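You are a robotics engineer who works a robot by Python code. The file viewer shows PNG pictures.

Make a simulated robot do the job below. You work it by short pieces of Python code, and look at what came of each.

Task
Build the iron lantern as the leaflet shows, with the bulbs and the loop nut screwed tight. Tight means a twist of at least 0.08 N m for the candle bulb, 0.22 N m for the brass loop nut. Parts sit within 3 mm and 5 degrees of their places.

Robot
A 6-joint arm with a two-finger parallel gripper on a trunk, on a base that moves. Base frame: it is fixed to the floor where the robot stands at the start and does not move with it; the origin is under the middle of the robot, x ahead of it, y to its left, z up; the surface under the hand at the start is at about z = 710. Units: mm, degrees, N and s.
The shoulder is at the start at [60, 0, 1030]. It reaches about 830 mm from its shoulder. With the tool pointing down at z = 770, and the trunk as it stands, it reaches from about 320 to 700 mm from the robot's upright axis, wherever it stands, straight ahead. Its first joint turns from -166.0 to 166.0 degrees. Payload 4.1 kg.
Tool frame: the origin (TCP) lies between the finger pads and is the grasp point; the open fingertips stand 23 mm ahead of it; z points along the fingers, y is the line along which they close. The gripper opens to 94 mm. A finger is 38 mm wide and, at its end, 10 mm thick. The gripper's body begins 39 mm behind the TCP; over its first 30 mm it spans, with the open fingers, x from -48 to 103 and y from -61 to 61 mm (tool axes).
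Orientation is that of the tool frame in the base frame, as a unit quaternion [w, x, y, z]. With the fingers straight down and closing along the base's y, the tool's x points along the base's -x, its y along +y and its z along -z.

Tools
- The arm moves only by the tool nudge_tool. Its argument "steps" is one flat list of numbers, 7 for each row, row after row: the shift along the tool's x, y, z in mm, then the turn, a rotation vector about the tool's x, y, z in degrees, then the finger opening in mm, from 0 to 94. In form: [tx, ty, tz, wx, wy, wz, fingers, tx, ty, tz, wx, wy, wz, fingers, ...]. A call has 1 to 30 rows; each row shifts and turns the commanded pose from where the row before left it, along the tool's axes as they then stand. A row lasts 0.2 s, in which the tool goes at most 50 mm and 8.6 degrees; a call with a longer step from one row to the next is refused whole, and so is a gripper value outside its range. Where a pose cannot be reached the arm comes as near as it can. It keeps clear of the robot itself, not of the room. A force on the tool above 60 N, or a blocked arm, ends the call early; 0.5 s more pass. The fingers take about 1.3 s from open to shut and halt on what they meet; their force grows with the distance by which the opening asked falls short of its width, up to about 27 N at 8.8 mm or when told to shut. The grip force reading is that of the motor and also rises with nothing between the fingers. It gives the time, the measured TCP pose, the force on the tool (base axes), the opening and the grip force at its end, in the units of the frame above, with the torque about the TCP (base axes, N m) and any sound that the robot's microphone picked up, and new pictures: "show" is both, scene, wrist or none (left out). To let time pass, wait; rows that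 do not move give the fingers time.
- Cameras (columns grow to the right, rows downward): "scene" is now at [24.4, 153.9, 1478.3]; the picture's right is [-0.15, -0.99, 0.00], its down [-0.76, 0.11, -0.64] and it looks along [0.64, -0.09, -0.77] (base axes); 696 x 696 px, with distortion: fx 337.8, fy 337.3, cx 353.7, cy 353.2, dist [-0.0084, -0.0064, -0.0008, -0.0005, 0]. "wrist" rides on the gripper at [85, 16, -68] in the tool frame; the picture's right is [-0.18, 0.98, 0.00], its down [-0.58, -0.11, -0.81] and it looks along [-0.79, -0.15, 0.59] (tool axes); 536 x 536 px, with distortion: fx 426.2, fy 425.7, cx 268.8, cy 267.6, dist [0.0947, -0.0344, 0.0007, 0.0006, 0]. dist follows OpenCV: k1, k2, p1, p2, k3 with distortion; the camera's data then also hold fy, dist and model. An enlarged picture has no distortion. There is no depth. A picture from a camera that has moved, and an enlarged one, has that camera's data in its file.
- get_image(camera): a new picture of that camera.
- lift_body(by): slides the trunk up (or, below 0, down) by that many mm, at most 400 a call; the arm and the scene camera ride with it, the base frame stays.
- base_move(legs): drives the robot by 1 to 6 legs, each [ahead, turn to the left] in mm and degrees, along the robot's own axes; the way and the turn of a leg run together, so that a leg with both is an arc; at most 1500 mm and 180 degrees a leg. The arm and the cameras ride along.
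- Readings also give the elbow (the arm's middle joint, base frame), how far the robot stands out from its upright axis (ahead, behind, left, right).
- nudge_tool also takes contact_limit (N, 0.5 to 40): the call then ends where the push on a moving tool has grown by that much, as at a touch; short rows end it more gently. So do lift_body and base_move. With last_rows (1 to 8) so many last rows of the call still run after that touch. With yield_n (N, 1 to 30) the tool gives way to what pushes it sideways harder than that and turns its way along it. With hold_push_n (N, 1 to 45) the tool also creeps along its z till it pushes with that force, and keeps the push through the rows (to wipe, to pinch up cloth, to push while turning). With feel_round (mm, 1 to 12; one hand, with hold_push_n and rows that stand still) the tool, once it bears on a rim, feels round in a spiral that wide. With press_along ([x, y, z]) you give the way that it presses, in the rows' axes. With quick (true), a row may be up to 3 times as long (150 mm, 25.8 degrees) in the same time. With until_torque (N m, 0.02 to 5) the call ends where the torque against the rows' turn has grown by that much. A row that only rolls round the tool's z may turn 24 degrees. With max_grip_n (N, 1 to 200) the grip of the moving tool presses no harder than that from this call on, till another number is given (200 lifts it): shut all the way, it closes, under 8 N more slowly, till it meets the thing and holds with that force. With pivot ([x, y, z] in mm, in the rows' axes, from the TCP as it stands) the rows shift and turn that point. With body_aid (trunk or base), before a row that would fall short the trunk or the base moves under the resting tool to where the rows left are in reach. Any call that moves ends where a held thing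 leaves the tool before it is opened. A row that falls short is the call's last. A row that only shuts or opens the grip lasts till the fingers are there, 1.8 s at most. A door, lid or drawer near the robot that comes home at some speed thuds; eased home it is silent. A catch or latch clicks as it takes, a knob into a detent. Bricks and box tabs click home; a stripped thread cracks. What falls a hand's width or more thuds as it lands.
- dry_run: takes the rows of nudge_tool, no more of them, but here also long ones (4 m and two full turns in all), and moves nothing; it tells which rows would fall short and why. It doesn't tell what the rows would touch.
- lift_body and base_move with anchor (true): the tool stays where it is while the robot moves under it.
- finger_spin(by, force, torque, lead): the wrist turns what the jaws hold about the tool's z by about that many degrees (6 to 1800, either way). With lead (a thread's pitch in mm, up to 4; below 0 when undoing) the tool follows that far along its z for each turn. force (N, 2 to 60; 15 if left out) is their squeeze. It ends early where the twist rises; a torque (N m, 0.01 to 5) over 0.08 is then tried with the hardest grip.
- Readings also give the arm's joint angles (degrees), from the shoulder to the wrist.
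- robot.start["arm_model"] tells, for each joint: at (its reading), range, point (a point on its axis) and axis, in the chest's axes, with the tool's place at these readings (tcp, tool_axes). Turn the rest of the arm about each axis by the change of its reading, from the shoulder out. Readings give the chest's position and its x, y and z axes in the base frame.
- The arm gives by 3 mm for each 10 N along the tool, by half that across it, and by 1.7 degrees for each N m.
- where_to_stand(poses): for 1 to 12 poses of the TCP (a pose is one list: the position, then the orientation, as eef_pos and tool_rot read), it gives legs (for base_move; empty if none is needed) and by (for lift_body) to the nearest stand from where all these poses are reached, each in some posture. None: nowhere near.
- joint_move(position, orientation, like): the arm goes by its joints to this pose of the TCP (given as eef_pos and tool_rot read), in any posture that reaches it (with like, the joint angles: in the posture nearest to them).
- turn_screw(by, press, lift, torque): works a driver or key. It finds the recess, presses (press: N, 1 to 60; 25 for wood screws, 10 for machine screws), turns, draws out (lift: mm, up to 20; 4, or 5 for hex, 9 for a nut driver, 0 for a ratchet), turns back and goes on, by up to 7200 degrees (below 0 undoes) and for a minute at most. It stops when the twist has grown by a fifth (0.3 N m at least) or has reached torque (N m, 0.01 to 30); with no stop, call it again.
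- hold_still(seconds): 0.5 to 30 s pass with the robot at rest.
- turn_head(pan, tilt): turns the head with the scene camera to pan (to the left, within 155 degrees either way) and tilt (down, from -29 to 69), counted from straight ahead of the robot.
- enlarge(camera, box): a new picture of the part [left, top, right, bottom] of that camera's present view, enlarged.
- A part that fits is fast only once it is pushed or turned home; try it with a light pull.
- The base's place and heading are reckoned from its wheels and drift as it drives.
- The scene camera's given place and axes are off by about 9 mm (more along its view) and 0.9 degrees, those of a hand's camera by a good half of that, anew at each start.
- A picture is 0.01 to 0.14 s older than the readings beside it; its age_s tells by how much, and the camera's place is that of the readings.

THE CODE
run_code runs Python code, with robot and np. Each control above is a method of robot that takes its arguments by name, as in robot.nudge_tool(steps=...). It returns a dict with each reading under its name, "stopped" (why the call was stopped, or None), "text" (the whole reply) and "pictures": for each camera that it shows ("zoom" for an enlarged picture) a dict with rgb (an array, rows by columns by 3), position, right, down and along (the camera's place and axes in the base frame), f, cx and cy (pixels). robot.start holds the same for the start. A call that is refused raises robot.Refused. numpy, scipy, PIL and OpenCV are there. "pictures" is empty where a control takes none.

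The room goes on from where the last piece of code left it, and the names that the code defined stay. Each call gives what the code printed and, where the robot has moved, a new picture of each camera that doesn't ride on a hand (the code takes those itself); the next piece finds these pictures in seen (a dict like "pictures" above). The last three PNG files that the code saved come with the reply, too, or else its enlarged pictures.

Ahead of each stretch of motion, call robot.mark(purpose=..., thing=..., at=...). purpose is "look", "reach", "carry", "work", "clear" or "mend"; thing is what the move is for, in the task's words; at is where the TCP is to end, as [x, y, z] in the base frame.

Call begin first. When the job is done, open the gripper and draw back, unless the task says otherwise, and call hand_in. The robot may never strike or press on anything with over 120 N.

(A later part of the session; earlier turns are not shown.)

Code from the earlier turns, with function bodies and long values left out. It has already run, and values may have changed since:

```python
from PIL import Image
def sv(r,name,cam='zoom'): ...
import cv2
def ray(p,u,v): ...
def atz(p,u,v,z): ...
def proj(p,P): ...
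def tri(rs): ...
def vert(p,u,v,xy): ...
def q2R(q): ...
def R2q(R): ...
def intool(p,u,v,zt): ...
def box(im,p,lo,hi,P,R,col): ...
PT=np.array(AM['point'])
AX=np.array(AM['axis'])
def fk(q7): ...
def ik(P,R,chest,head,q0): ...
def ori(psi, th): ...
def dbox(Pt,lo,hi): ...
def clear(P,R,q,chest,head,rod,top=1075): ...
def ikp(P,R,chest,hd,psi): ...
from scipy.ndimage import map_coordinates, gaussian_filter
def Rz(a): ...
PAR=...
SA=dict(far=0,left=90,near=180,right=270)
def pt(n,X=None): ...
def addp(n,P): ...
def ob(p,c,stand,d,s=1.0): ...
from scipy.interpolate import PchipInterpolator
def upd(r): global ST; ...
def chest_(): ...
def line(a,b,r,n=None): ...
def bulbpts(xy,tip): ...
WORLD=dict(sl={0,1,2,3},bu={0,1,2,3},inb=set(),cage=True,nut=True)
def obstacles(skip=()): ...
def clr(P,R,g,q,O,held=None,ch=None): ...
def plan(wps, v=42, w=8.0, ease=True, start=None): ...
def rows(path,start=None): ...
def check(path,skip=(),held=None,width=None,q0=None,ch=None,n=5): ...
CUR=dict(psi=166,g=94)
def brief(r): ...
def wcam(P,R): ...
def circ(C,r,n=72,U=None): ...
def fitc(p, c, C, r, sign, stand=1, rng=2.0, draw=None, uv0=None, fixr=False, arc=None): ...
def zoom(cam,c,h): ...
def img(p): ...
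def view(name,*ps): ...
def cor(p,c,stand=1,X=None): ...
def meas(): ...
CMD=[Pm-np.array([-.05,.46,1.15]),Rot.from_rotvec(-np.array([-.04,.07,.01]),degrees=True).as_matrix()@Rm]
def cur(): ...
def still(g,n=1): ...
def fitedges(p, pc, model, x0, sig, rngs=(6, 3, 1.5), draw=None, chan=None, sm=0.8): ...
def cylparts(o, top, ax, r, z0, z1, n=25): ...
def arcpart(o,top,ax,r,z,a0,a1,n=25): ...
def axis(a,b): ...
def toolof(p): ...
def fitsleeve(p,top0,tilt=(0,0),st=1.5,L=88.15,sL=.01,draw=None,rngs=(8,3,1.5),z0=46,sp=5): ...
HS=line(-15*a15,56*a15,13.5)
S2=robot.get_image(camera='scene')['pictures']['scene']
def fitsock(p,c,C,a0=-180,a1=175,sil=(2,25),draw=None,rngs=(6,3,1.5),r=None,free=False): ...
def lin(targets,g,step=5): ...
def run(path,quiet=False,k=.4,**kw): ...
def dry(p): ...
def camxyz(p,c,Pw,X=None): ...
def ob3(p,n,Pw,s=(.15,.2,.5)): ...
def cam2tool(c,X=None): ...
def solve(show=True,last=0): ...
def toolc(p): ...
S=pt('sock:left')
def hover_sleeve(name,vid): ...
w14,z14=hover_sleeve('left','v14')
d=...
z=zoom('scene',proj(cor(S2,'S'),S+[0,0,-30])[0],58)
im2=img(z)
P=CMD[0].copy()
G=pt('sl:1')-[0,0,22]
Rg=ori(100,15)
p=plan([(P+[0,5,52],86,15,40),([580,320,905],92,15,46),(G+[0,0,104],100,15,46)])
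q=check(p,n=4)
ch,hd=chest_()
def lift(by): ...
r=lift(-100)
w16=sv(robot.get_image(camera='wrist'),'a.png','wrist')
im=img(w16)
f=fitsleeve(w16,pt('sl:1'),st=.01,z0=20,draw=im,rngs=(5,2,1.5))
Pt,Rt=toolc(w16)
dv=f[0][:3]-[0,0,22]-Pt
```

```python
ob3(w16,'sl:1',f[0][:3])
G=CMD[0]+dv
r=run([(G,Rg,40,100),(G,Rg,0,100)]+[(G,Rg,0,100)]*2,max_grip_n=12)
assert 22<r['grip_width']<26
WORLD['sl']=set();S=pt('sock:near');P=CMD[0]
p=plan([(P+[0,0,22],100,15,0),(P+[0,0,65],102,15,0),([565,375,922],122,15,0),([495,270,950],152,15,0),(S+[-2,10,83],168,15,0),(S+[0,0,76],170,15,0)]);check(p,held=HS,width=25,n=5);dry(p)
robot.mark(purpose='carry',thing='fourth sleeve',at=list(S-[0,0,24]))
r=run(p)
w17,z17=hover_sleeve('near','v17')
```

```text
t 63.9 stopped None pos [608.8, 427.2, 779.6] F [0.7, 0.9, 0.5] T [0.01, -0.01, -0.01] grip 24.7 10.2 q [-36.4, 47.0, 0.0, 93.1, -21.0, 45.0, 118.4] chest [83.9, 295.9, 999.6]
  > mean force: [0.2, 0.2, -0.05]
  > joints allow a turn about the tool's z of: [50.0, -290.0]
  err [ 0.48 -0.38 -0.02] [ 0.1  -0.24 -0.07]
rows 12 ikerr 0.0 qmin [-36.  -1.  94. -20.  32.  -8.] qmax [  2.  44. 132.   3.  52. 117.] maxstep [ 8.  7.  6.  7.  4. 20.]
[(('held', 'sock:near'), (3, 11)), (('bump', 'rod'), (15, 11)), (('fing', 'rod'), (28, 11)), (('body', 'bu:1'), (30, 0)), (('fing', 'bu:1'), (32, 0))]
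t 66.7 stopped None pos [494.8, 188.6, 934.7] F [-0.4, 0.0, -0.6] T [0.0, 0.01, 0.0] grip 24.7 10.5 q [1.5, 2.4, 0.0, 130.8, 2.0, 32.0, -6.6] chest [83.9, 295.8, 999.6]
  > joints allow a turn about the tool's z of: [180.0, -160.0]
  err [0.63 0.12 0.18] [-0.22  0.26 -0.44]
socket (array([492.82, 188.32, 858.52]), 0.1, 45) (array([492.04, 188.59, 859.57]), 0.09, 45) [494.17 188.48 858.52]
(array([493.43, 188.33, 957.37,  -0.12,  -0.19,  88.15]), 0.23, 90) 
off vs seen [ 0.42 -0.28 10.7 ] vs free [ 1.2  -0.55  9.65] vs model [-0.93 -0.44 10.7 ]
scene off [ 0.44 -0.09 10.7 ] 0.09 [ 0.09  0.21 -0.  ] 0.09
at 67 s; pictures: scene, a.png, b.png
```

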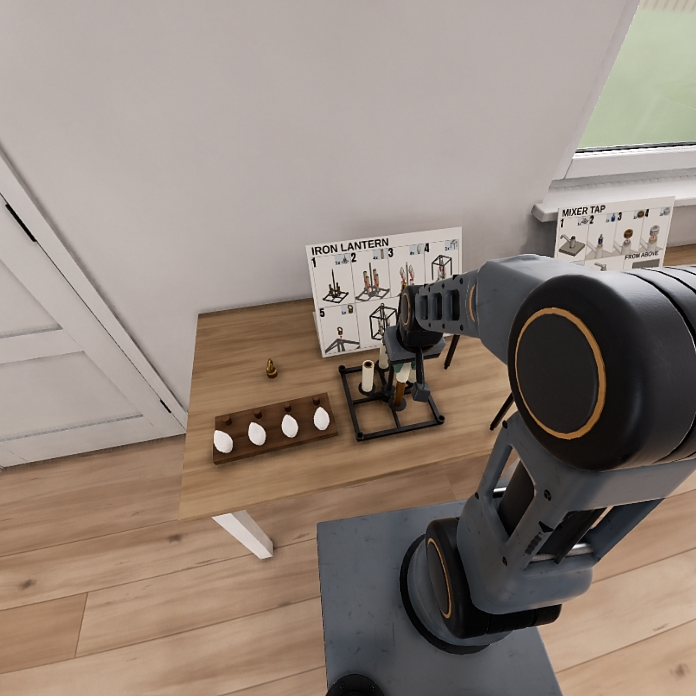

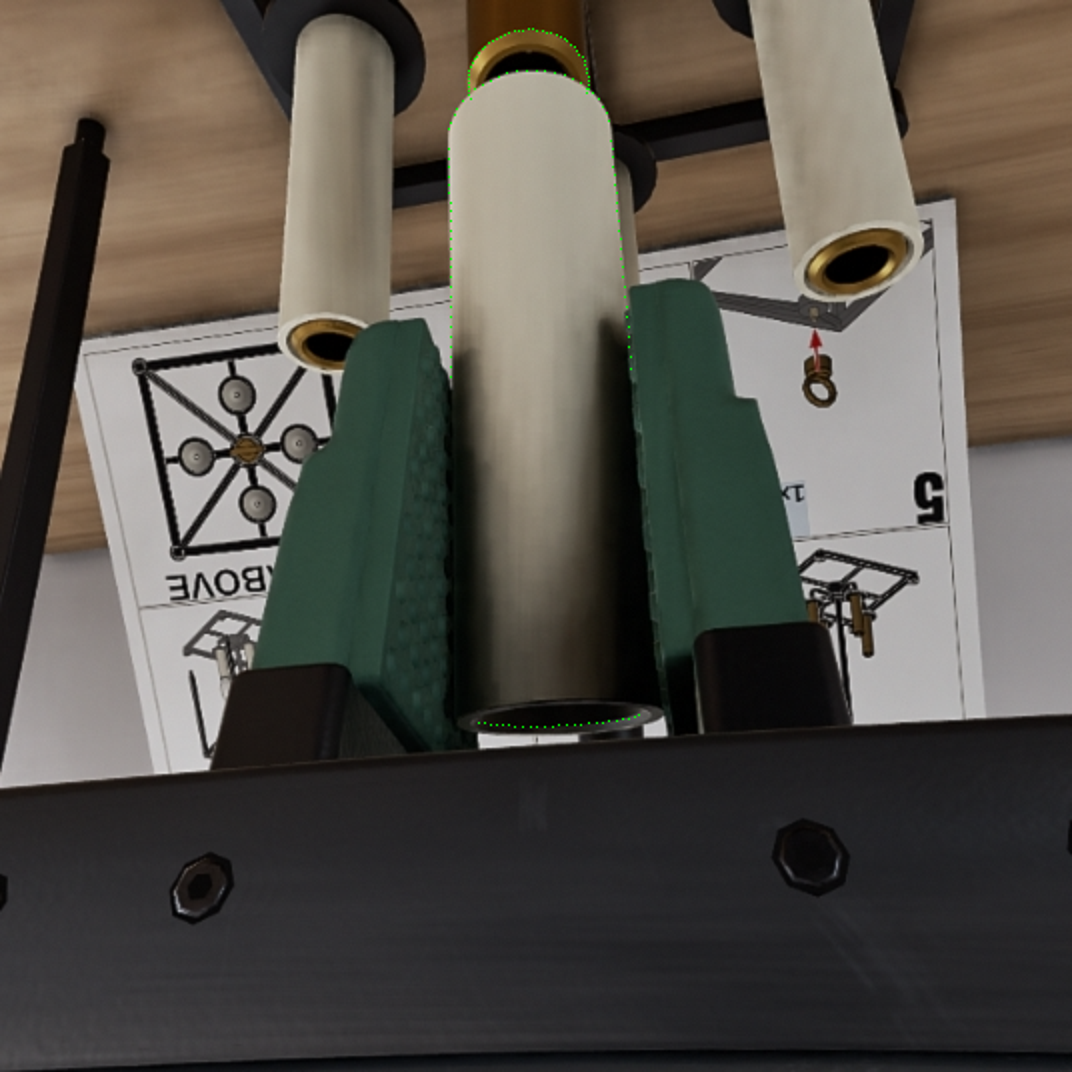

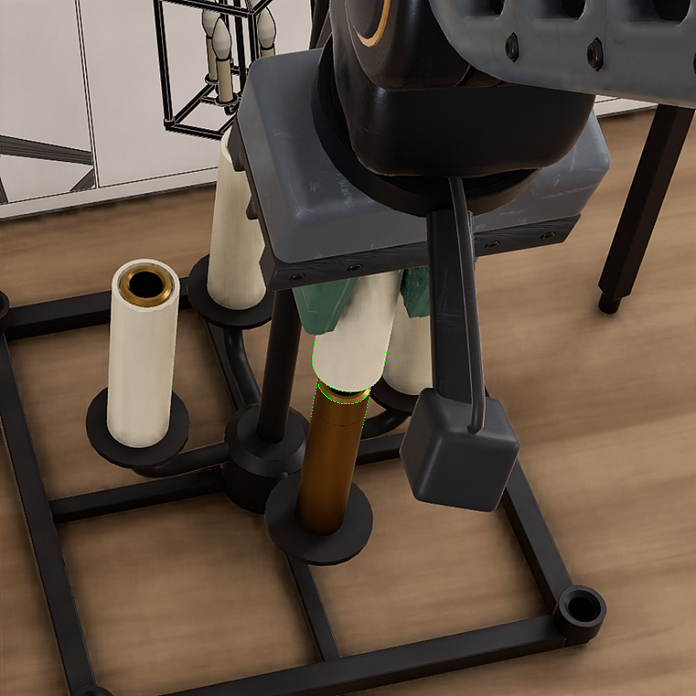

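```python
P=CMD[0]+[-.3,.2,0]
r=run(lin([P-[0,0,3],P-[0,0,101.5]],0),contact_limit=5)
w18=sv(robot.get_image(camera='wrist'),'a.png','wrist')
S3=robot.get_image(camera='scene')['pictures']['scene']
zu=zoom('scene',(272,410),66);Image.fromarray(img(zu)).save('b.png')
```

```text
t 71.7 stopped stopped in row 21: the force on the tool changed by as much as was asked; the commanded pose now lies on the row's line, as far along as the tool got pos [493.2, 188.7, 836.0] F [-0.1, -0.1, 1.0] T [-0.03, -0.03, 0.0] grip 24.7 10.4 q [1.4, 17.4, 0.0, 134.5, 4.4, 13.2, -9.0] chest [83.9, 295.9, 999.5]
  > joints allow a turn about the tool's z of: [180.0, -160.0]
  > stopped in row 21: the force on the tool changed by as much as was asked; the commanded pose now lies on the row's line, as far along as the tool got
  err [-0.92 -0.03 -0.05] [-0.14  0.04 -0.27]
at 72 s; pictures: scene, a.png, b.png
```

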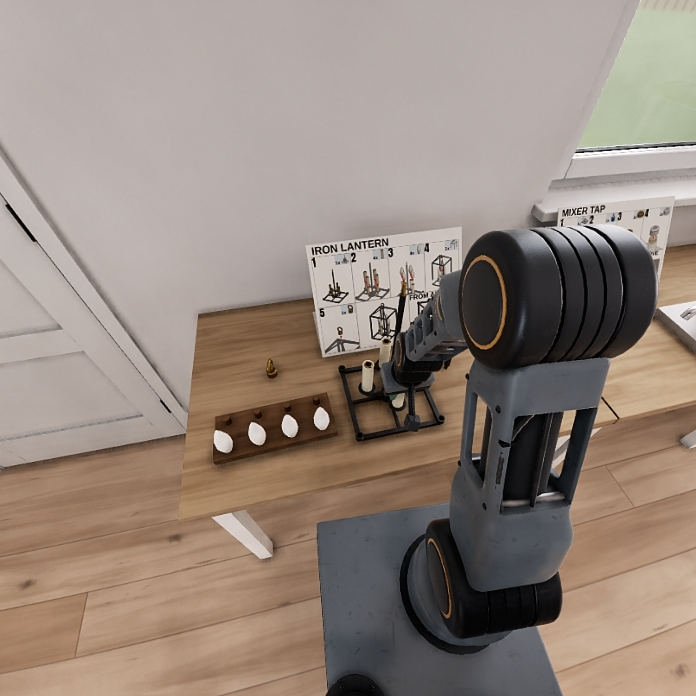

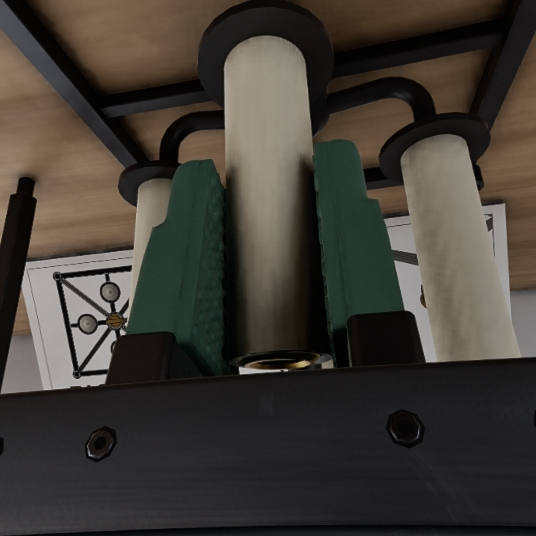

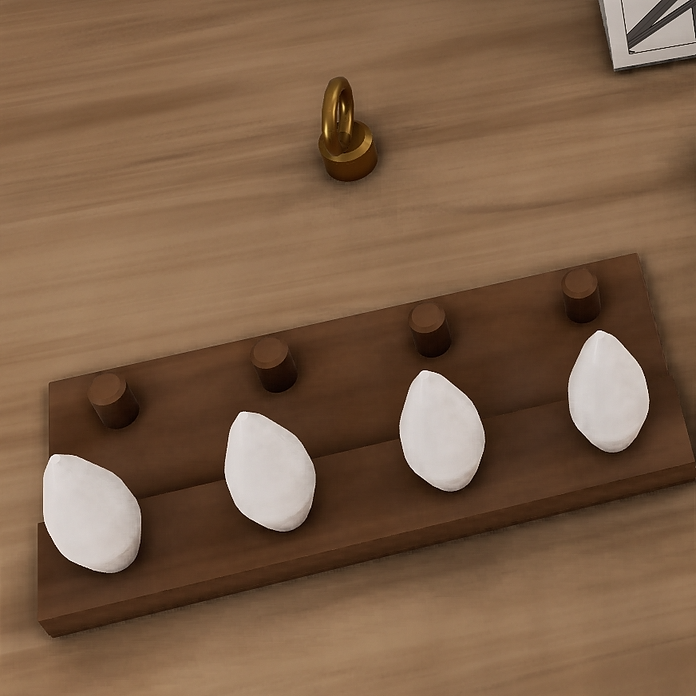

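```python
I=img(zu).astype(float);mask=(I[...,2]>120).astype(float);pc=cor(zu,'S')
ob(zu,'S',1,{'bu:3':(58,459),'bu:2':(246,416),'bu:1':(427,375),'bu:0':(599,335)},1.5)
for i in (0,3):
    b=pt(f'bu:{i}');o=[]
    for d in range(0,96,5):
        rr=0
        for r_ in np.arange(.25,22,.25):
            uv=proj(pc,circ(b-[0,0,d],r_))
            if (map_coordinates(mask,[uv[:,1],uv[:,0]],order=1)>.3).mean()<.9: break
            rr=r_
        o.append((d,float(rr)))
    print(o)
im=img(w16);pc=cor(w16,'W');b=pt('bu:0')
for d in range(0,100,10):
    u=proj(pc,b-[0,0,d])[0];cv2.putText(im,str(d),tuple(map(int,u)),0,.3,(255,0,0));cv2.circle(im,tuple(map(int,u)),1,(255,0,0))
zl=zoom('scene',(385,275),58)
Image.fromarray(im).resize((1072,1072)).save('a.png');Image.fromarray(img(zl)).save('b.png')
```

```text
[(0, 1.25), (5, 3.75), (10, 6.0), (15, 7.75), (20, 9.5), (25, 11.0), (30, 12.5), (35, 14.0), (40, 15.0), (45, 15.75), (50, 16.0), (55, 16.0), (60, 15.25), (65, 14.5), (70, 13.25), (75, 11.5), (80, 10.0), (85, 7.75), (90, 5.5), (95, 3.25)]
[(0, 1.75), (5, 4.25), (10, 6.5), (15, 8.5), (20, 10.0), (25, 11.5), (30, 13.25), (35, 14.5), (40, 15.5), (45, 16.25), (50, 16.5), (55, 16.5), (60, 15.75), (65, 14.5), (70, 12.75), (75, 10.25), (80, 8.0), (85, 5.75), (90, 3.25), (95, 0.5)]
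at 72 s; pictures: a.png, b.png
```

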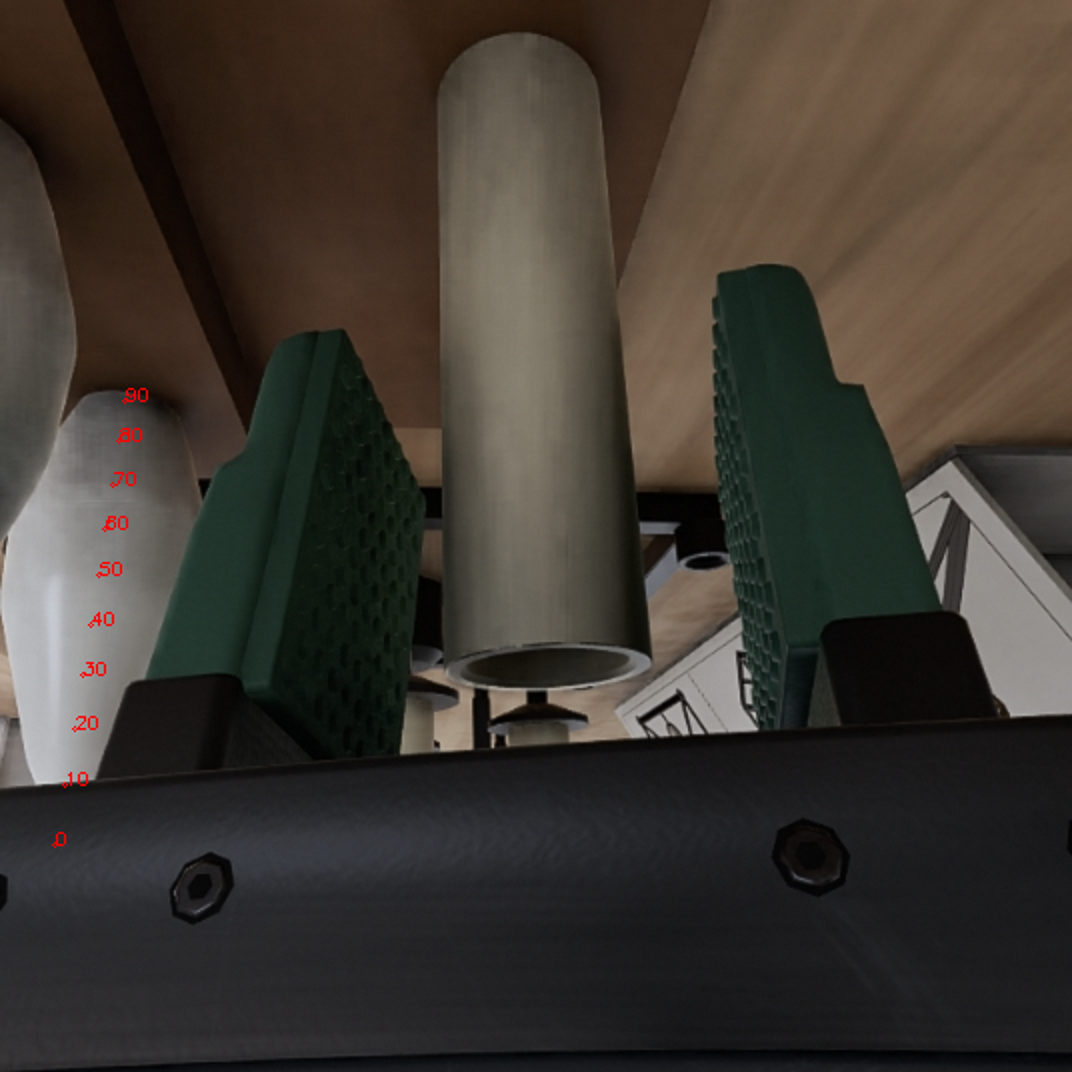

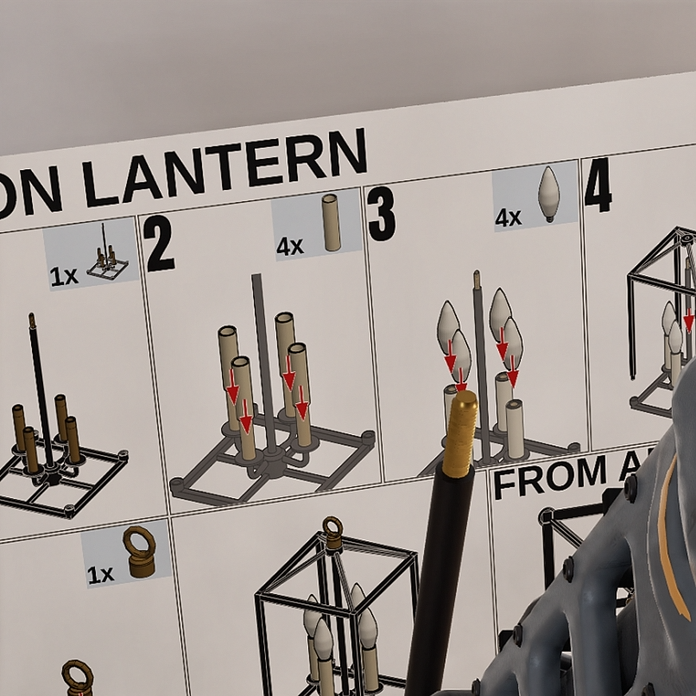

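```python
def clr(P,R,g,q,O,held=None,ch=None):
    chest,head=ch or chest_();Rc=Rz(head);_,_,Ts=fk(q);out={}
    Bf=np.stack([AX[4],AX[5],np.cross(AX[4],AX[5])],1);Bw=np.stack([AX[6],AX[5],np.cross(AX[6],AX[5])],1)
    for n,o in O.items():
        T=(o[:,:3]-P)@R;L=(o[:,:3]-chest)@Rc
        F=((L-Ts[4][1])@Ts[4][0]-PT[5])@Bf;W=((L-Ts[5][1])@Ts[5][0]-PT[5])@Bw
        Ta=T.copy();Ta[:,1]=abs(Ta[:,1])
        d={'body':dbox(T,[-27,-48,-96],[27,48,-39]),'bump':dbox(T,[-48,-23,-96],[0,23,-50]),'cam':dbox(T,[60,-2,-100],[104,33,-50]),
           'fing':dbox(Ta,[-20,g/2,-40],[20,g/2+14,23]),
           'fore':np.minimum(dbox(F,[-90,-40,-35],[25,40,35]),dbox(F,[-300,-46,-46],[-90,46,46])),'wrist':dbox(W,[-31,-45,-34],[82,45,34])}
        if held is not None:
            d['held']=(np.linalg.norm(T[:,None]-held[None,:,:3],axis=2)-held[None,:,3]).min(1)
        for k,v in d.items(): out[(k,n)]=float((v-o[:,3]).min())
    return out
CT=np.array([-4,0,13.]);ch,hd=chest_()
WORLD['inb']=set(SA)
for dz in (0,100):
 for nm,a,ds in [('near',171,(-65,-55,0,55,65)),('left',81,(-65,-55,0,55,65)),('right',261,(-65,-55,0,30,55,65)),('far',-9,(0,10,30,55,65,75))]:
  if dz and nm!='far': continue
  O=obstacles(('sock:'+nm,'inb:'+nm))
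  for th in ((15,20) if nm!='far' else (15,20,25,30)):
    out=[]
    for d in ds:
        psi=a+d;R=ori(psi,th);P=pt('sock:'+nm)+[0,0,38]-R@CT;q,e=ikp(P,R,ch+[0,0,dz],hd,psi)
        m=clr(P,R,42,q,O,ch=(ch+[0,0,dz],hd));k=min(m,key=m.get);out.append(f'{d}:{k[0]}-{k[1]} {m[k]:.0f} J6 {q[5]:.0f} J7 {q[6]:.0f}')
    print(dz,nm,th,' | '.join(out))
WORLD['inb']=set()
```

```text
0 near 15 -65:body-rod 10 J6 39 J7 84 | -55:fing-rod 13 J6 36 J7 73 | 0:bump-rod 25 J6 27 J7 -10 | 55:fing-rod 13 J6 39 J7 -86 | 65:body-rod 10 J6 42 J7 -95
0 near 20 -65:fing-rod 12 J6 38 J7 93 | -55:fing-rod 13 J6 34 J7 84 | 0:fing-inb:right 28 J6 20 J7 -13 | 55:fing-rod 13 J6 39 J7 -95 | 65:fing-rod 12 J6 43 J7 -104
0 left 15 -65:body-rod 10 J6 67 J7 163 | -55:fing-rod 13 J6 65 J7 155 | 0:bump-rod 25 J6 53 J7 112 | 55:fing-rod 13 J6 35 J7 56 | 65:body-rod 10 J6 33 J7 43
0 left 20 -65:fing-rod 12 J6 72 J7 164 | -55:fing-rod 13 J6 71 J7 157 | 0:fing-inb:near 28 J6 55 J7 117 | 55:fing-rod 13 J6 32 J7 66 | 65:fing-rod 12 J6 28 J7 52
0 right 15 -65:body-rod 10 J6 36 J7 -56 | -55:fing-rod 13 J6 39 J7 -68 | 0:cam-cage 3 J6 56 J7 -120 | 30:cam-cage -8 J6 64 J7 -144 | 55:fing-rod 13 J6 68 J7 -163 | 65:body-rod 10 J6 68 J7 -171
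0 right 20 -65:fing-rod 12 J6 32 J7 -65 | -55:fing-rod 13 J6 36 J7 -77 | 0:cam-cage 12 J6 59 J7 -124 | 30:cam-cage -8 J6 69 J7 -146 | 55:fing-rod 13 J6 73 J7 -164 | 65:fing-rod 12 J6 74 J7 -171
0 far 15 0:fore-rod 12 J6 74 J7 176 | 10:fore-rod 12 J6 74 J7 168 | 30:fore-rod 14 J6 71 J7 152 | 55:fing-rod 13 J6 66 J7 132 | 65:body-rod 10 J6 63 J7 124 | 75:body-rod 4 J6 60 J7 116
0 far 20 0:fore-rod 13 J6 81 J7 177 | 10:fore-rod 13 J6 80 J7 169 | 30:fore-rod 16 J6 77 J7 154 | 55:fing-rod 13 J6 70 J7 135 | 65:fing-rod 12 J6 67 J7 127 | 75:body-rod 7 J6 63 J7 120
0 far 25 0:fore-rod 11 J6 87 J7 177 | 10:fore-rod 12 J6 86 J7 169 | 30:fore-rod 17 J6 83 J7 154 | 55:fing-rod 13 J6 74 J7 137 | 65:fing-rod 12 J6 70 J7 130 | 75:body-rod 11 J6 66 J7 123
0 far 30 0:fore-rod 7 J6 94 J7 177 | 10:fore-rod 9 J6 93 J7 169 | 30:fore-rod 17 J6 88 J7 155 | 55:fing-rod 13 J6 79 J7 139 | 65:fing-rod 12 J6 74 J7 132 | 75:body-inb:left 13 J6 69 J7 126
100 far 15 0:bump-rod 25 J6 63 J7 177 | 10:bump-rod 24 J6 62 J7 169 | 30:bump-rod 18 J6 60 J7 154 | 55:fing-rod 13 J6 54 J7 136 | 65:body-rod 10 J6 51 J7 128 | 75:body-rod 4 J6 48 J7 120
100 far 20 0:fing-inb:left 28 J6 70 J7 177 | 10:fing-inb:left 25 J6 69 J7 170 | 30:bump-rod 25 J6 66 J7 156 | 55:fing-rod 13 J6 59 J7 139 | 65:fing-rod 12 J6 55 J7 132 | 75:body-rod 7 J6 52 J7 125
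100 far 25 0:fing-inb:left 28 J6 77 J7 177 | 10:fing-inb:left 25 J6 76 J7 170 | 30:fing-rod 25 J6 72 J7 157 | 55:fing-rod 13 J6 64 J7 141 | 65:fing-rod 12 J6 60 J7 135 | 75:body-rod 11 J6 55 J7 129
100 far 30 0:fing-inb:left 27 J6 83 J7 177 | 10:fing-inb:left 25 J6 83 J7 170 | 30:fing-rod 25 J6 78 J7 158 | 55:fing-rod 13 J6 69 J7 143 | 65:fing-rod 12 J6 64 J7 138 | 75:body-inb:left 13 J6 59 J7 133
at 72 s; pictures: none, as the robot has not moved
```

```python
P=CMD[0].copy()
robot.mark(purpose='clear',thing='fourth sleeve',at=list(P+[-4,0,55]))
r=run(still(38),quiet=True);print(r['grip_width'])
Rg=ori(240,15);G=pt('bu:0')-[0,0,49]-Rg@CT
p=plan([(P+[-4,0,55],172,15,40),([485,265,900],205,15,48),(G+[-3,-8,68],236,15,54),(G+[0,0,16],240,15,54)])
q=check(p,n=5);dry(p)
robot.mark(purpose='reach',thing='first candle bulb',at=list(G))
r=run(p)
w19=sv(robot.get_image(camera='wrist'),'a.png','wrist');view('v19',w19)
im=img(w19);pc=cor(w19,'W');b=pt('bu:0')
for d in range(0,100,10):
    u=proj(pc,b-[0,0,d])[0];cv2.putText(im,str(d),tuple(map(int,u)),0,.3,(255,0,0));cv2.circle(im,tuple(map(int,u)),1,(255,0,0))
Image.fromarray(im).resize((1072,1072)).save('a.png')
```

```text
37.7
rows 12 ikerr 0.0 qmin [-20.   5. 127.   4.  17. -90.] qmax [  2.  29. 136.  39.  28.  -9.] maxstep [ 3.  7.  3.  7.  7. 11.]
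[(('fing', 'sock:near'), (6, 0)), (('fing', 'bu:0'), (9, 11)), (('body', 'bu:0'), (18, 11)), (('bump', 'rod'), (20, 0)), (('bump', 'bu:0'), (29, 11))]
t 75.3 stopped None pos [517.3, 358.0, 790.9] F [-0.3, -0.6, -0.5] T [0.01, 0.02, -0.02] grip 52.5 0.1 q [-19.9, 29.0, 0.0, 126.7, 38.4, 19.3, -89.8] chest [84.0, 295.9, 999.6]
  > joints allow a turn about the tool's z of: [260.0, -80.0]
  err [-0.87  0.25 -2.64] [-0.28 -0.02 -0.11]
at 75 s; pictures: scene, a.png
```

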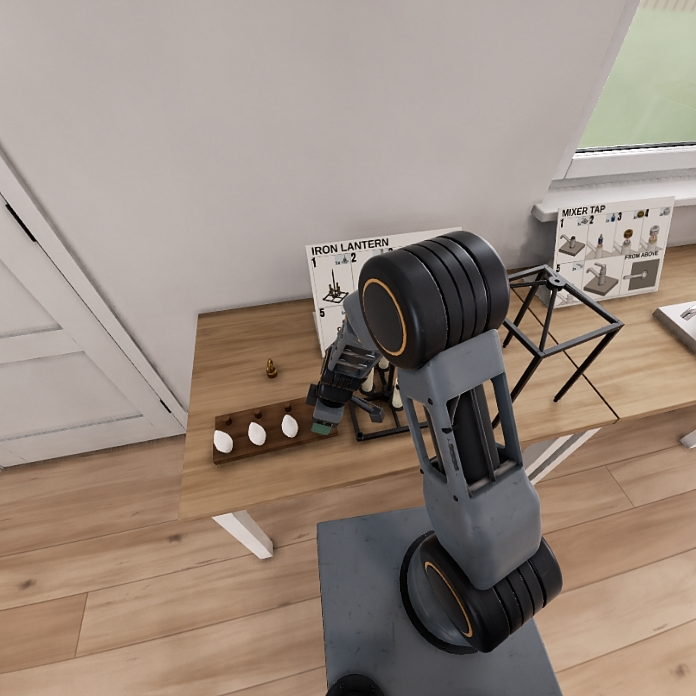

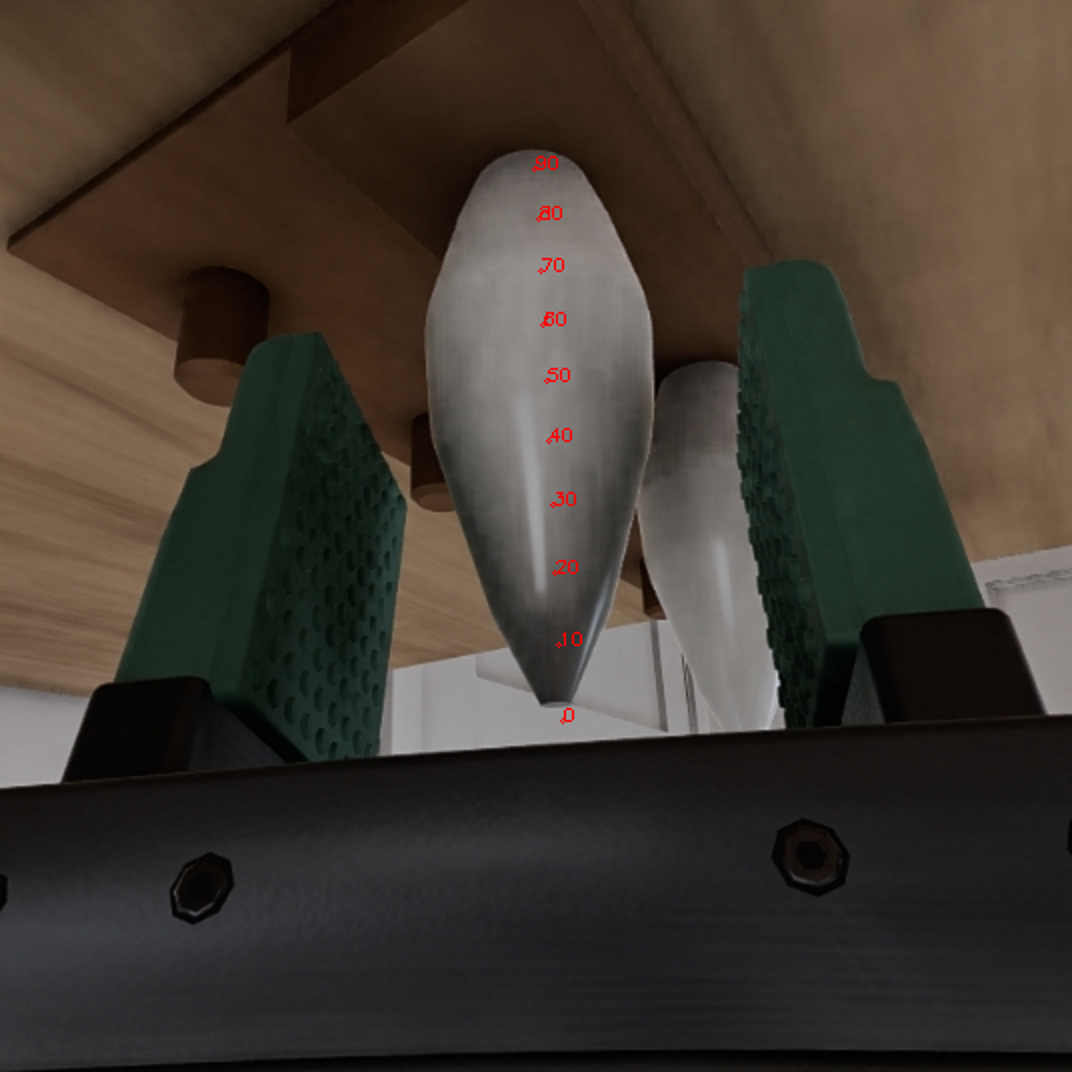

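```python
ob(w19,'W',1,{'bu:0':(277.3,352.0)},.7)
solve(False)
KD=np.array([0,7,14,28,40,46,52,58,64,74,84.]);KR=np.array([2.1,5.5,8.7,13,15.7,16.3,16.7,16.6,15.3,12.3,9.])
def bulbsil(o,top,ax,kr,d0,d1,n=40):
    f=PchipInterpolator(KD,kr);d=np.linspace(d0,d1,n);r=f(d);rp=f(d,1)
    v=o-top;H=v@ax;v=v-ax*H;D=np.linalg.norm(v);v/=D;s=np.cross(ax,v);c=np.clip((r+rp*(H-d))/D,-1,1)
    return [top+np.outer(d,ax)+(r*c)[:,None]*v+k*(r*np.sqrt(1-c*c))[:,None]*s for k in (1,-1)]
pc=cor(w19,'W');o=pc['position'];im=img(w19);ax=axis(0,0)
def m(x): return bulbsil(o,x[:3],ax,x[4:],1,82)+[arcpart(o,x[:3],ax,x[-1],x[3],-60,60,10)]
x,e,n=fitedges(w19,pc,m,np.r_[pt('bu:0'),84,KR],[.3,.3,.1,2]+[2]*len(KR),draw=im,rngs=(4,2,1.5));print(x,e,n,pt('bu:0'))
KR=x[4:];BL=x[3]
Image.fromarray(im).resize((1072,1072)).save('a.png')
Pt,Rt=toolc(w19);print('tip in tool',Rt.T@(x[:3]-Pt));xb=x[:3]
```

```text
bx=551.26±0.3 by=179.23±0.3 ba=-9.28±0.1 bh=100.15±0.2 bz=732.19±1.8 sr=58.06±0.1 sz=858.66±1.7 cz=768.02±1.8 rt=1072.43±1.8 gx=476.15±0.8 gy=-108.72±0.5 ga=0.96±0.1 gt=990.27±1.7 hz=1049.45±1.7 tz=711.51±1.8 slz=801.86±1.7 slb=718.00±50.0 buz=812.60±1.7 s0x=600.57±0.4 s0y=356.03±0.3 s1x=608.83±0.3 s1y=426.93±0.5 s2x=617.77±0.3 s2y=498.88±0.5 s3x=626.42±0.5 s3y=570.18±0.5 u0x=523.36±0.5 u0y=364.70±0.5 u1x=531.75±0.6 u1y=435.88±0.6 u2x=540.93±0.7 u2y=507.38±0.6 u3x=549.70±0.7 u3y=579.11±0.7 St0=-3.72±1.1 Sr0=0.16±0.1 St1=2.13±1.6 Sr1=0.07±0.1 St2=2.36±1.5 Sr2=-0.29±0.1 Wt0=-2.27±0.3 Wr0=-0.24±0.1 Wt1=-4.22±1.6 Wr1=0.18±0.1 Wt2=0.33±0.6 Wr2=-0.28±0.1 ox=-0.75±0.5 oy=-1.07±0.6 oa=0.63±0.1
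[523.38 364.68 812.6   83.72   1.87   5.28   8.38  12.75  16.29  16.83  17.19  17.12  15.68  12.89   9.34] 0.12 90 [523.36 364.7  812.6 ]
tip in tool [-13.75  -1.79 -17.87]
at 75 s; pictures: a.png
```

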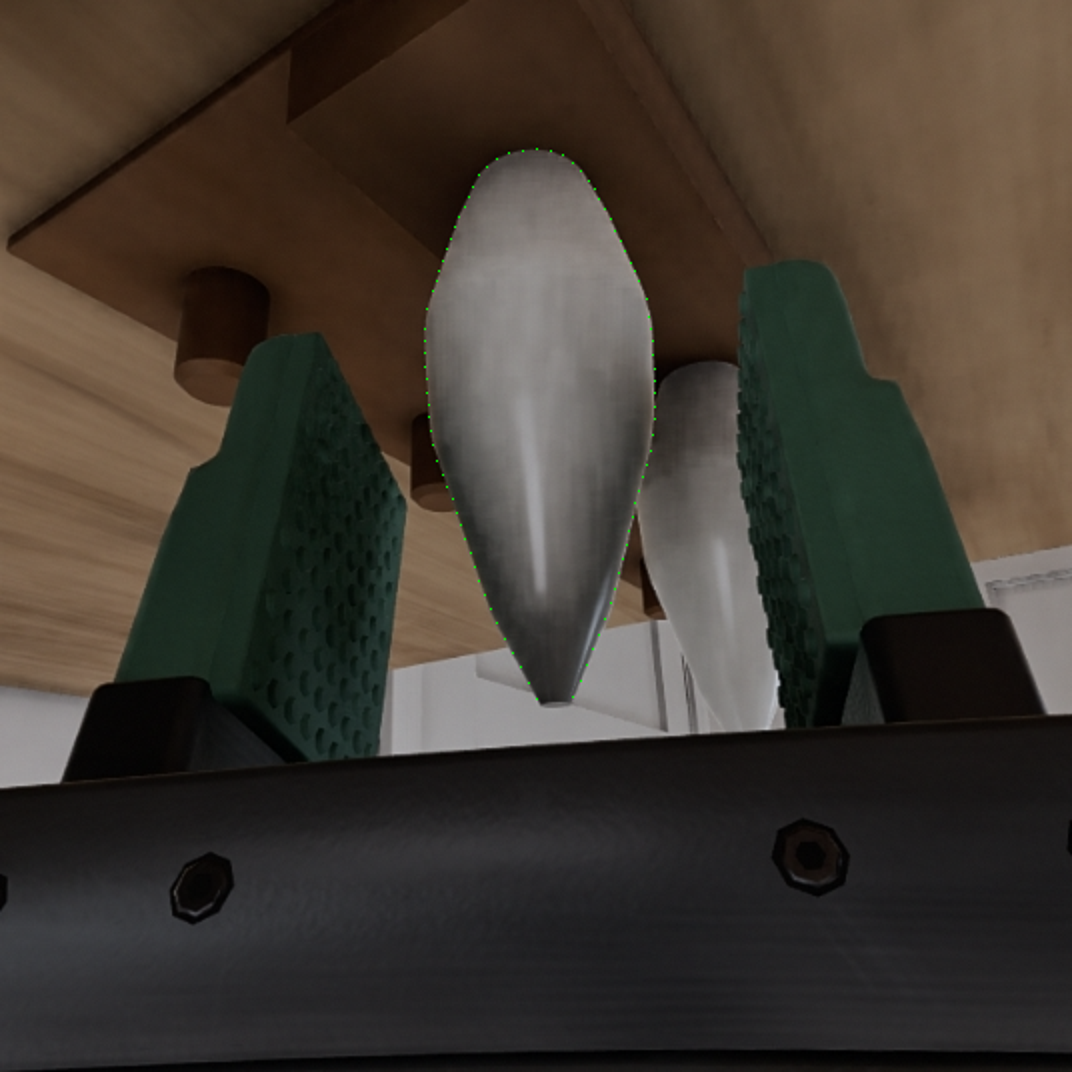

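```python
Pt,Rt=toolc(w19);pc=cor(w19,'W')
for uv in [(161,166.7),(182,207),(202.5,250)]:
    o,d=ray(pc,*uv);o=Rt.T@(o-Pt);d=Rt.T@d;t=(-26.5-o[1])/d[1];print('left tip edge',o+t*d)
for uv in [(372,134.5)]:
    o,d=ray(pc,*uv);o=Rt.T@(o-Pt);d=Rt.T@d;t=(17.5-o[0])/d[0];print('right tip',o+t*d)
for uv in [(0,393),(268,373.5),(535,357)]:
    o,d=ray(pc,*uv);o=Rt.T@(o-Pt);d=Rt.T@d;t=(-39-o[2])/d[2];print('palm edge',o+t*d)
```

```text
left tip edge [ 19.18 -26.5   21.26]
left tip edge [  3.67 -26.5   21.73]
left tip edge [-15.96 -26.5   21.14]
right tip [17.5  27.41 23.78]
palm edge [ 24.8  -42.79 -39.  ]
palm edge [ 23.88   2.73 -39.  ]
palm edge [ 24.29  41.07 -39.  ]
at 75 s; pictures: none, as the robot has not moved
```

```python
def tipT(th): return np.array([-3.5-55*np.sin(np.radians(th)),0,-36.5])
def fitbulb(p,tip0,tilt=(0,0),st=.01,d0=6,d1=82,draw=None,rngs=(5,2.5,1.5),sp=5):
    pc=cor(p,'W');o=pc['position']
    def m(x):
        ax=axis(x[3],x[4]);return bulbsil(o,x[:3],ax,KR,d0,d1)+[arcpart(o,x[:3],ax,KR[-1],BL,-60,60,16)]
    return fitedges(p,pc,m,np.r_[tip0,tilt],[sp,sp,sp,st,st],draw=draw,rngs=rngs)
dv=xb-Rg@tipT(15)-Pt;print(dv)
G=CMD[0]+dv
r=run(plan([(G,240,15,46)],v=12))
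w20=sv(robot.get_image(camera='wrist'),'a.png','wrist');im=img(w20)
f=fitbulb(w20,xb,draw=im);Pt,Rt=toolc(w20);print(f,'tip in tool',Rt.T@(f[0][:3]-Pt))
dy=(Rt.T@(f[0][:3]+55*axis(0,0)-Pt))[1];print(dy)
assert abs(dy)<2
G=CMD[0]+Rg[:,1]*dy
r=run([(G,Rg,0,240)]*4,max_grip_n=10)
w21=sv(robot.get_image(camera='wrist'),'a.png','wrist')
Image.fromarray(np.hstack([im,img(w21)])).save('a.png')
```

```text
[  2.     0.05 -19.05]
t 76.6 stopped None pos [520.3, 358.0, 774.1] F [0.8, -0.7, -0.1] T [-0.01, -0.02, -0.03] grip 45.7 0.0 q [-19.7, 32.4, 0.0, 125.6, 43.6, 17.9, -95.3] chest [83.9, 295.9, 999.6]
  > joints allow a turn about the tool's z of: [270.0, -70.0]
  err [0.48 0.09 0.66] [ 0.12  0.21 -0.06]
(array([523.19, 364.88, 812.75,  -0.  ,   0.24]), 0.11, 84) tip in tool [-17.81   0.74 -35.95]
0.5720606701659884
t 77.9 stopped None pos [519.4, 357.8, 773.2] F [-0.6, 0.2, 0.6] T [0.01, 0.03, -0.03] grip 33.9 6.9 q [-19.8, 32.4, 0.0, 125.7, 43.7, 17.9, -95.8] chest [83.9, 295.9, 999.6]
  > mean force: [0.22, 0.33, 0.19]
  > joints allow a turn about the tool's z of: [270.0, -70.0]
  err [-0.11 -0.43 -0.5 ] [-0.02  0.1   0.43]
at 78 s; pictures: scene, a.png
```

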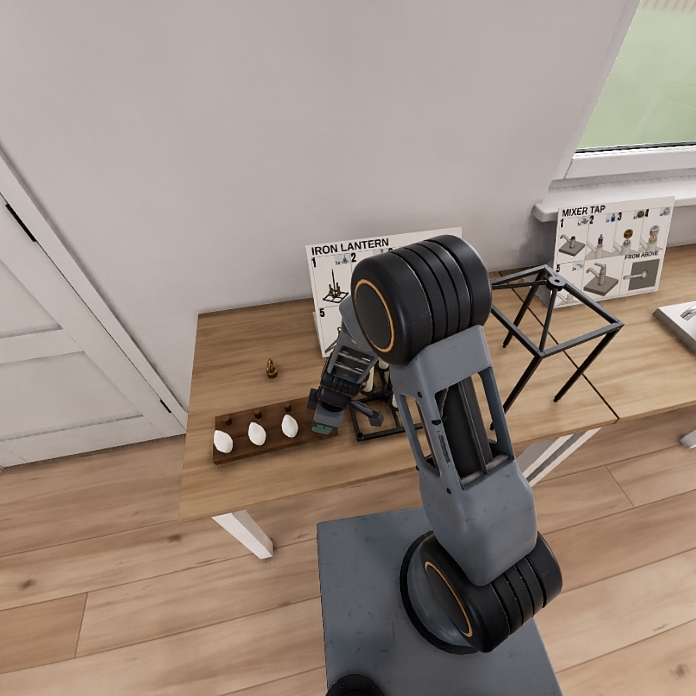

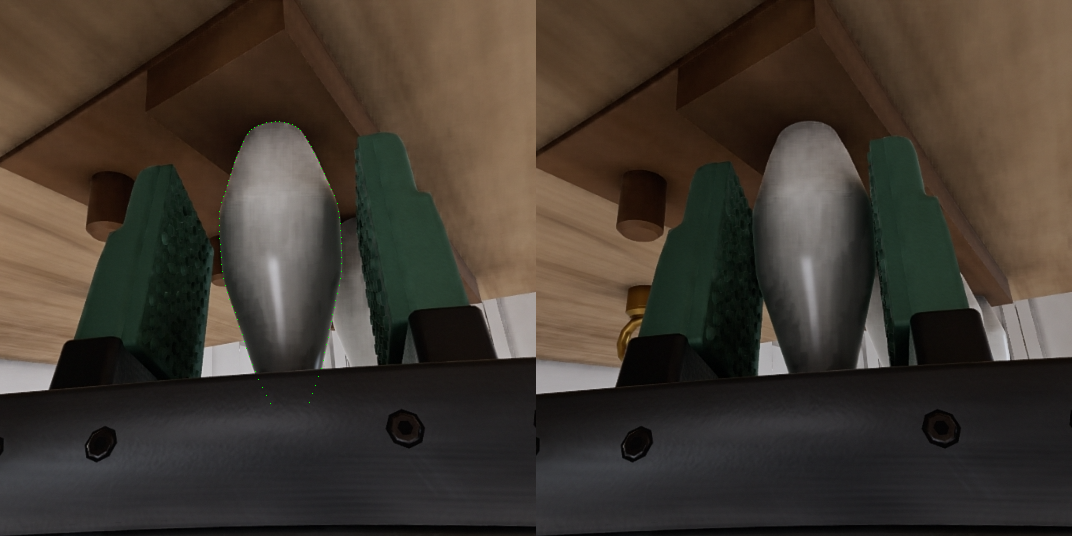

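```python
WORLD['bu']={1,2,3};S=pt('sock:near');P=CMD[0]
def HB(th):
    a=np.array([np.sin(np.radians(th)),0,np.cos(np.radians(th))]);return np.array([np.r_[tipT(th)+d*a,r_] for d,r_ in [(20,11),(40,16.5),(55,17.5),(70,14),(84,9),(95,6)]])
Rh=ori(231,15);H=S+[0,0,110]-Rh@tipT(15)
p=still(0)+plan([(P+[0,0,20],240,15,0),(P+[0,0,50],240,15,0),([500,305,900],237,15,0),(H+[-4,45,10],233,15,0),(H,231,15,0)],v=36);check(p,held=HB(15),width=34,n=5);dry(p)
robot.mark(purpose='carry',thing='first candle bulb',at=list(H-[0,0,18]))
r=run(p)
w22=sv(robot.get_image(camera='wrist'),'a.png','wrist');w22z=zoom('wrist',(268,100),90);view('v22',w22,w22z)
z22=zoom('scene',proj(cor(S3,'S'),S+[0,0,-10])[0],58);Image.fromarray(img(z22)).save('b.png')
Image.fromarray(np.hstack([img(w22),img(w22z)])).save('a.png')
```

```text
rows 10 ikerr 0.0 qmin [-20.   3. 126.  20.  18. -96.] qmax [  9.  32. 130.  44.  45. -77.] maxstep [6. 6. 2. 8. 5. 9.]
[(('held', 'sock:near'), (5, 9)), (('body', 'rod'), (10, 8)), (('fing', 'rod'), (16, 9)), (('wrist', 'rod'), (18, 9)), (('bump', 'rod'), (21, 9))]
t 80.4 stopped None pos [488.7, 181.7, 928.7] F [0.0, 0.7, -0.1] T [0.02, 0.03, 0.04] grip 33.4 8.3 q [9.3, 7.4, 0.0, 125.9, 20.9, 44.6, -88.9] chest [83.9, 295.9, 999.6]
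  > joints allow a turn about the tool's z of: [260.0, -80.0]
  err [-0.42 -0.92 -0.12] [ 0.2   0.08 -0.07]
at 80 s; pictures: scene, b.png, a.png
```

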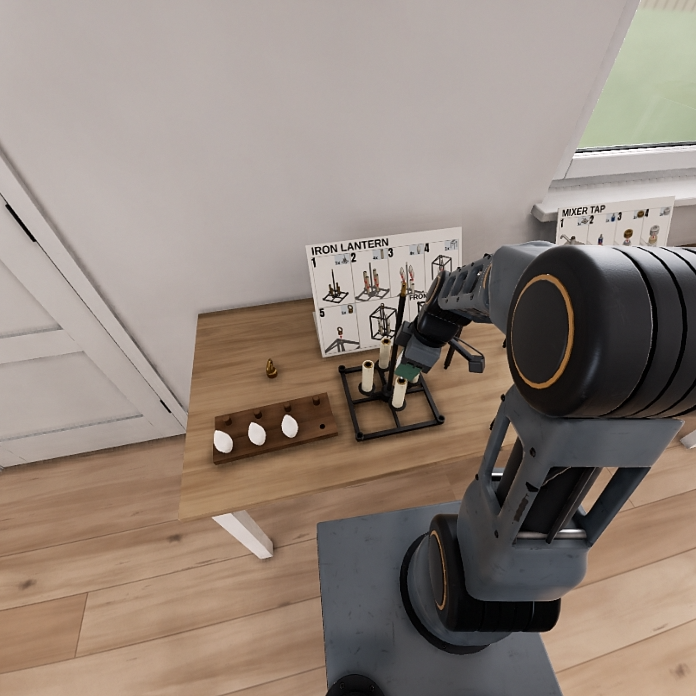

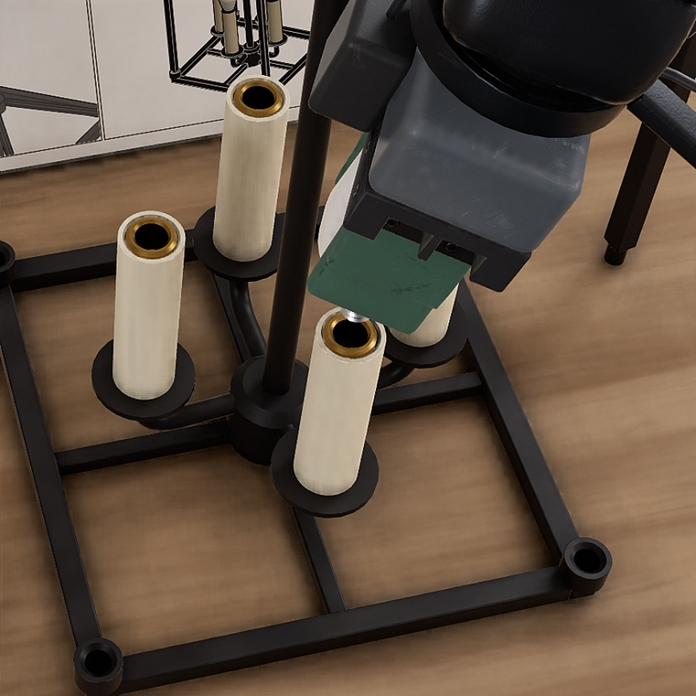

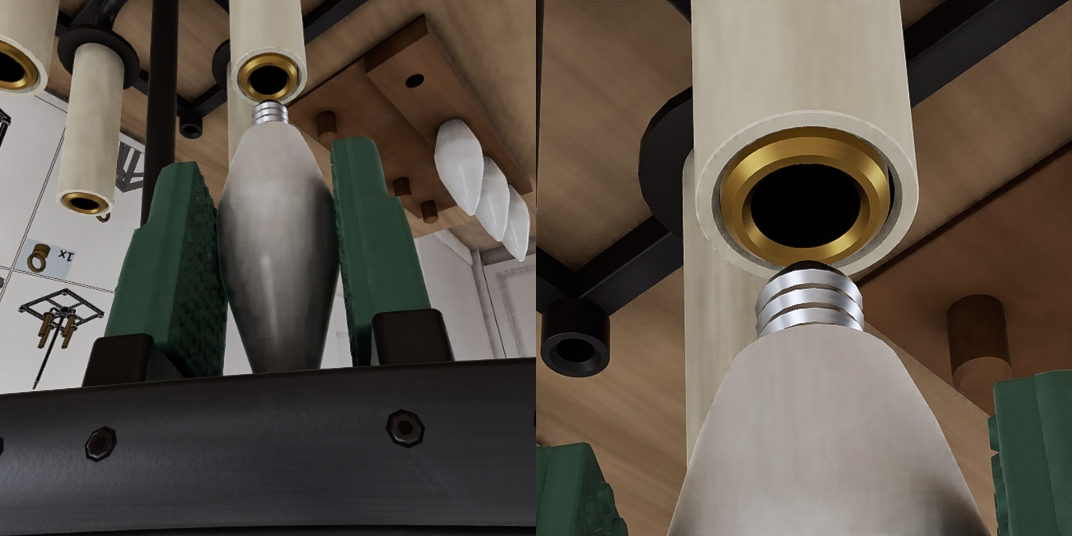

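```python
def fitbulbh(p,tip0,st=1.0,draw=None,rngs=(4,2,1.5)):
    pc=cor(p,'W');o=pc['position']
    def m(x):
        ax=axis(x[3],x[4]);return bulbsil(o,x[:3],ax,KR,17,42,20)+bulbsil(o,x[:3],ax,KR,62,82,20)+[arcpart(o,x[:3],ax,KR[-1],BL,-60,60,16)]
    return fitedges(p,pc,m,np.r_[tip0,0,0],[5,5,5,st,st],draw=draw,rngs=rngs)
def fithole(p,c,S,draw=None,rng=2.2,arc=None):
    o=fitc(p,c,S-[0,0,0],6.15,1,rng=rng,draw=draw,arc=arc);return o
im=img(w22);Pt,Rt=toolc(w22);f=fitbulbh(w22,Pt+Rt@tipT(15),draw=im);print(f,Rt.T@(f[0][:3]-Pt))
cap=f[0][:3]+96*axis(*f[0][3:5])
im2=img(w22z);o=fithole(w22z,'W',S,draw=im2);print(o);o2=fitsock(w22z,'W',o[2],95,265,sil=None,draw=im2,rngs=(3,2));print(o2)
print('off',cap-o[2],cap-S)
im3=img(z22)
for n in ('near','left','far'): o=fithole(z22,'S',pt('sock:'+n),draw=im3);print(n,o[1],o[2]-pt('sock:'+n))
print('scene cap',atz(cor(z22,'S'),359,313,cap[2])-S)
Image.fromarray(np.hstack([im,im2])).save('a.png')
```

```text
(array([493.09, 188.26, 966.34,  -0.06,  -0.26]), 0.14, 92) [-17.6    0.32 -36.12]
((np.float64(269.06767791486976), np.float64(206.45828522405418)), np.float64(6.16), array([492.92, 188.23, 858.66]), 0.04)
((np.float64(268.4014315106252), np.float64(203.73938897015137)), array([492.67, 187.91, 858.66]), 0.45, 36)
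off [ 0.07 -0.41 11.68] [-0.96 -0.77 11.68]
near 6.27 [0.21 0.6  0.  ]
left 6.26 [0.22 0.6  0.  ]
far 6.19 [0.27 0.57 0.  ]
scene cap [-0.09 -1.4  11.68]
at 80 s; pictures: a.png
```

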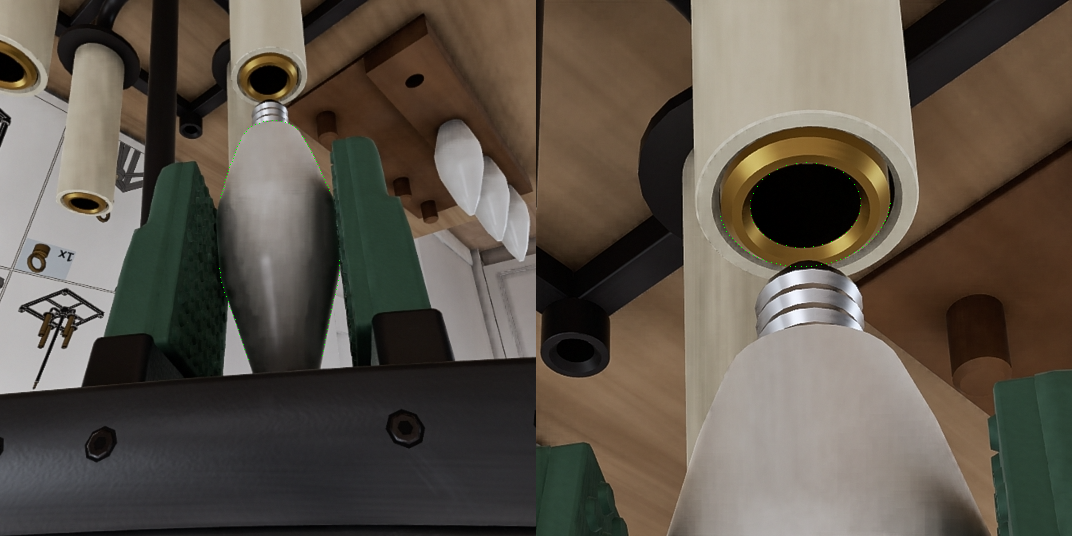

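```python
TIP=Rt.T@(f[0][:3]-Pt)
P=CMD[0]+[.1,.6,0]
r=run(lin([P-[0,0,8]],0,4)+[(P-[0,0,z],CMD[1],0,CUR['psi']) for z in np.arange(10,24,1.5)],contact_limit=3)
def bulbstate(name,save='a.png',th=15):
    w=robot.get_image(camera='wrist')['pictures']['wrist'];wz=zoom('wrist',(268,125 if th==15 else 95),70);im=img(w);im2=img(wz)
    Pt,Rt=toolc(w);f=fitbulbh(w,Pt+Rt@tipT(th),draw=im,rngs=(6,3,1.5));ax=axis(*f[0][3:5]);gb=f[0][:3]+BL*ax
    print('tip tool',Rt.T@(f[0][:3]-Pt),'eq',Rt.T@(f[0][:3]+55*ax-Pt),'tilt',f[0][3:5],'res',f[1],'glass bottom',gb-pt('sock:'+name))
    if save: Image.fromarray(np.hstack([im,im2])).save(save)
    return w,wz,f
_=bulbstate('near')
```

```text
t 82.9 stopped stopped in row 10: the force on the tool changed by as much as was asked; the commanded pose now lies on the row's line, as far along as the tool got pos [488.7, 183.9, 912.0] F [0.3, 0.0, 0.9] T [-0.04, -0.03, 0.02] grip 33.4 8.1 q [9.1, 9.3, 0.0, 126.9, 22.0, 41.7, -90.3] chest [83.9, 295.8, 999.6]
  > joints allow a turn about the tool's z of: [260.0, -80.0]
  > stopped in row 10: the force on the tool changed by as much as was asked; the commanded pose now lies on the row's line, as far along as the tool got
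  err [-0.35  1.05  0.02] [-0.05 -0.16  0.03]
tip tool [-17.56  -0.2  -35.98] eq [-3.02 -0.01 17.06] tilt [-0.38 -0.16] res 0.12 glass bottom [ 0.38 -0.19  9.55]
at 83 s; pictures: scene, a.png
```

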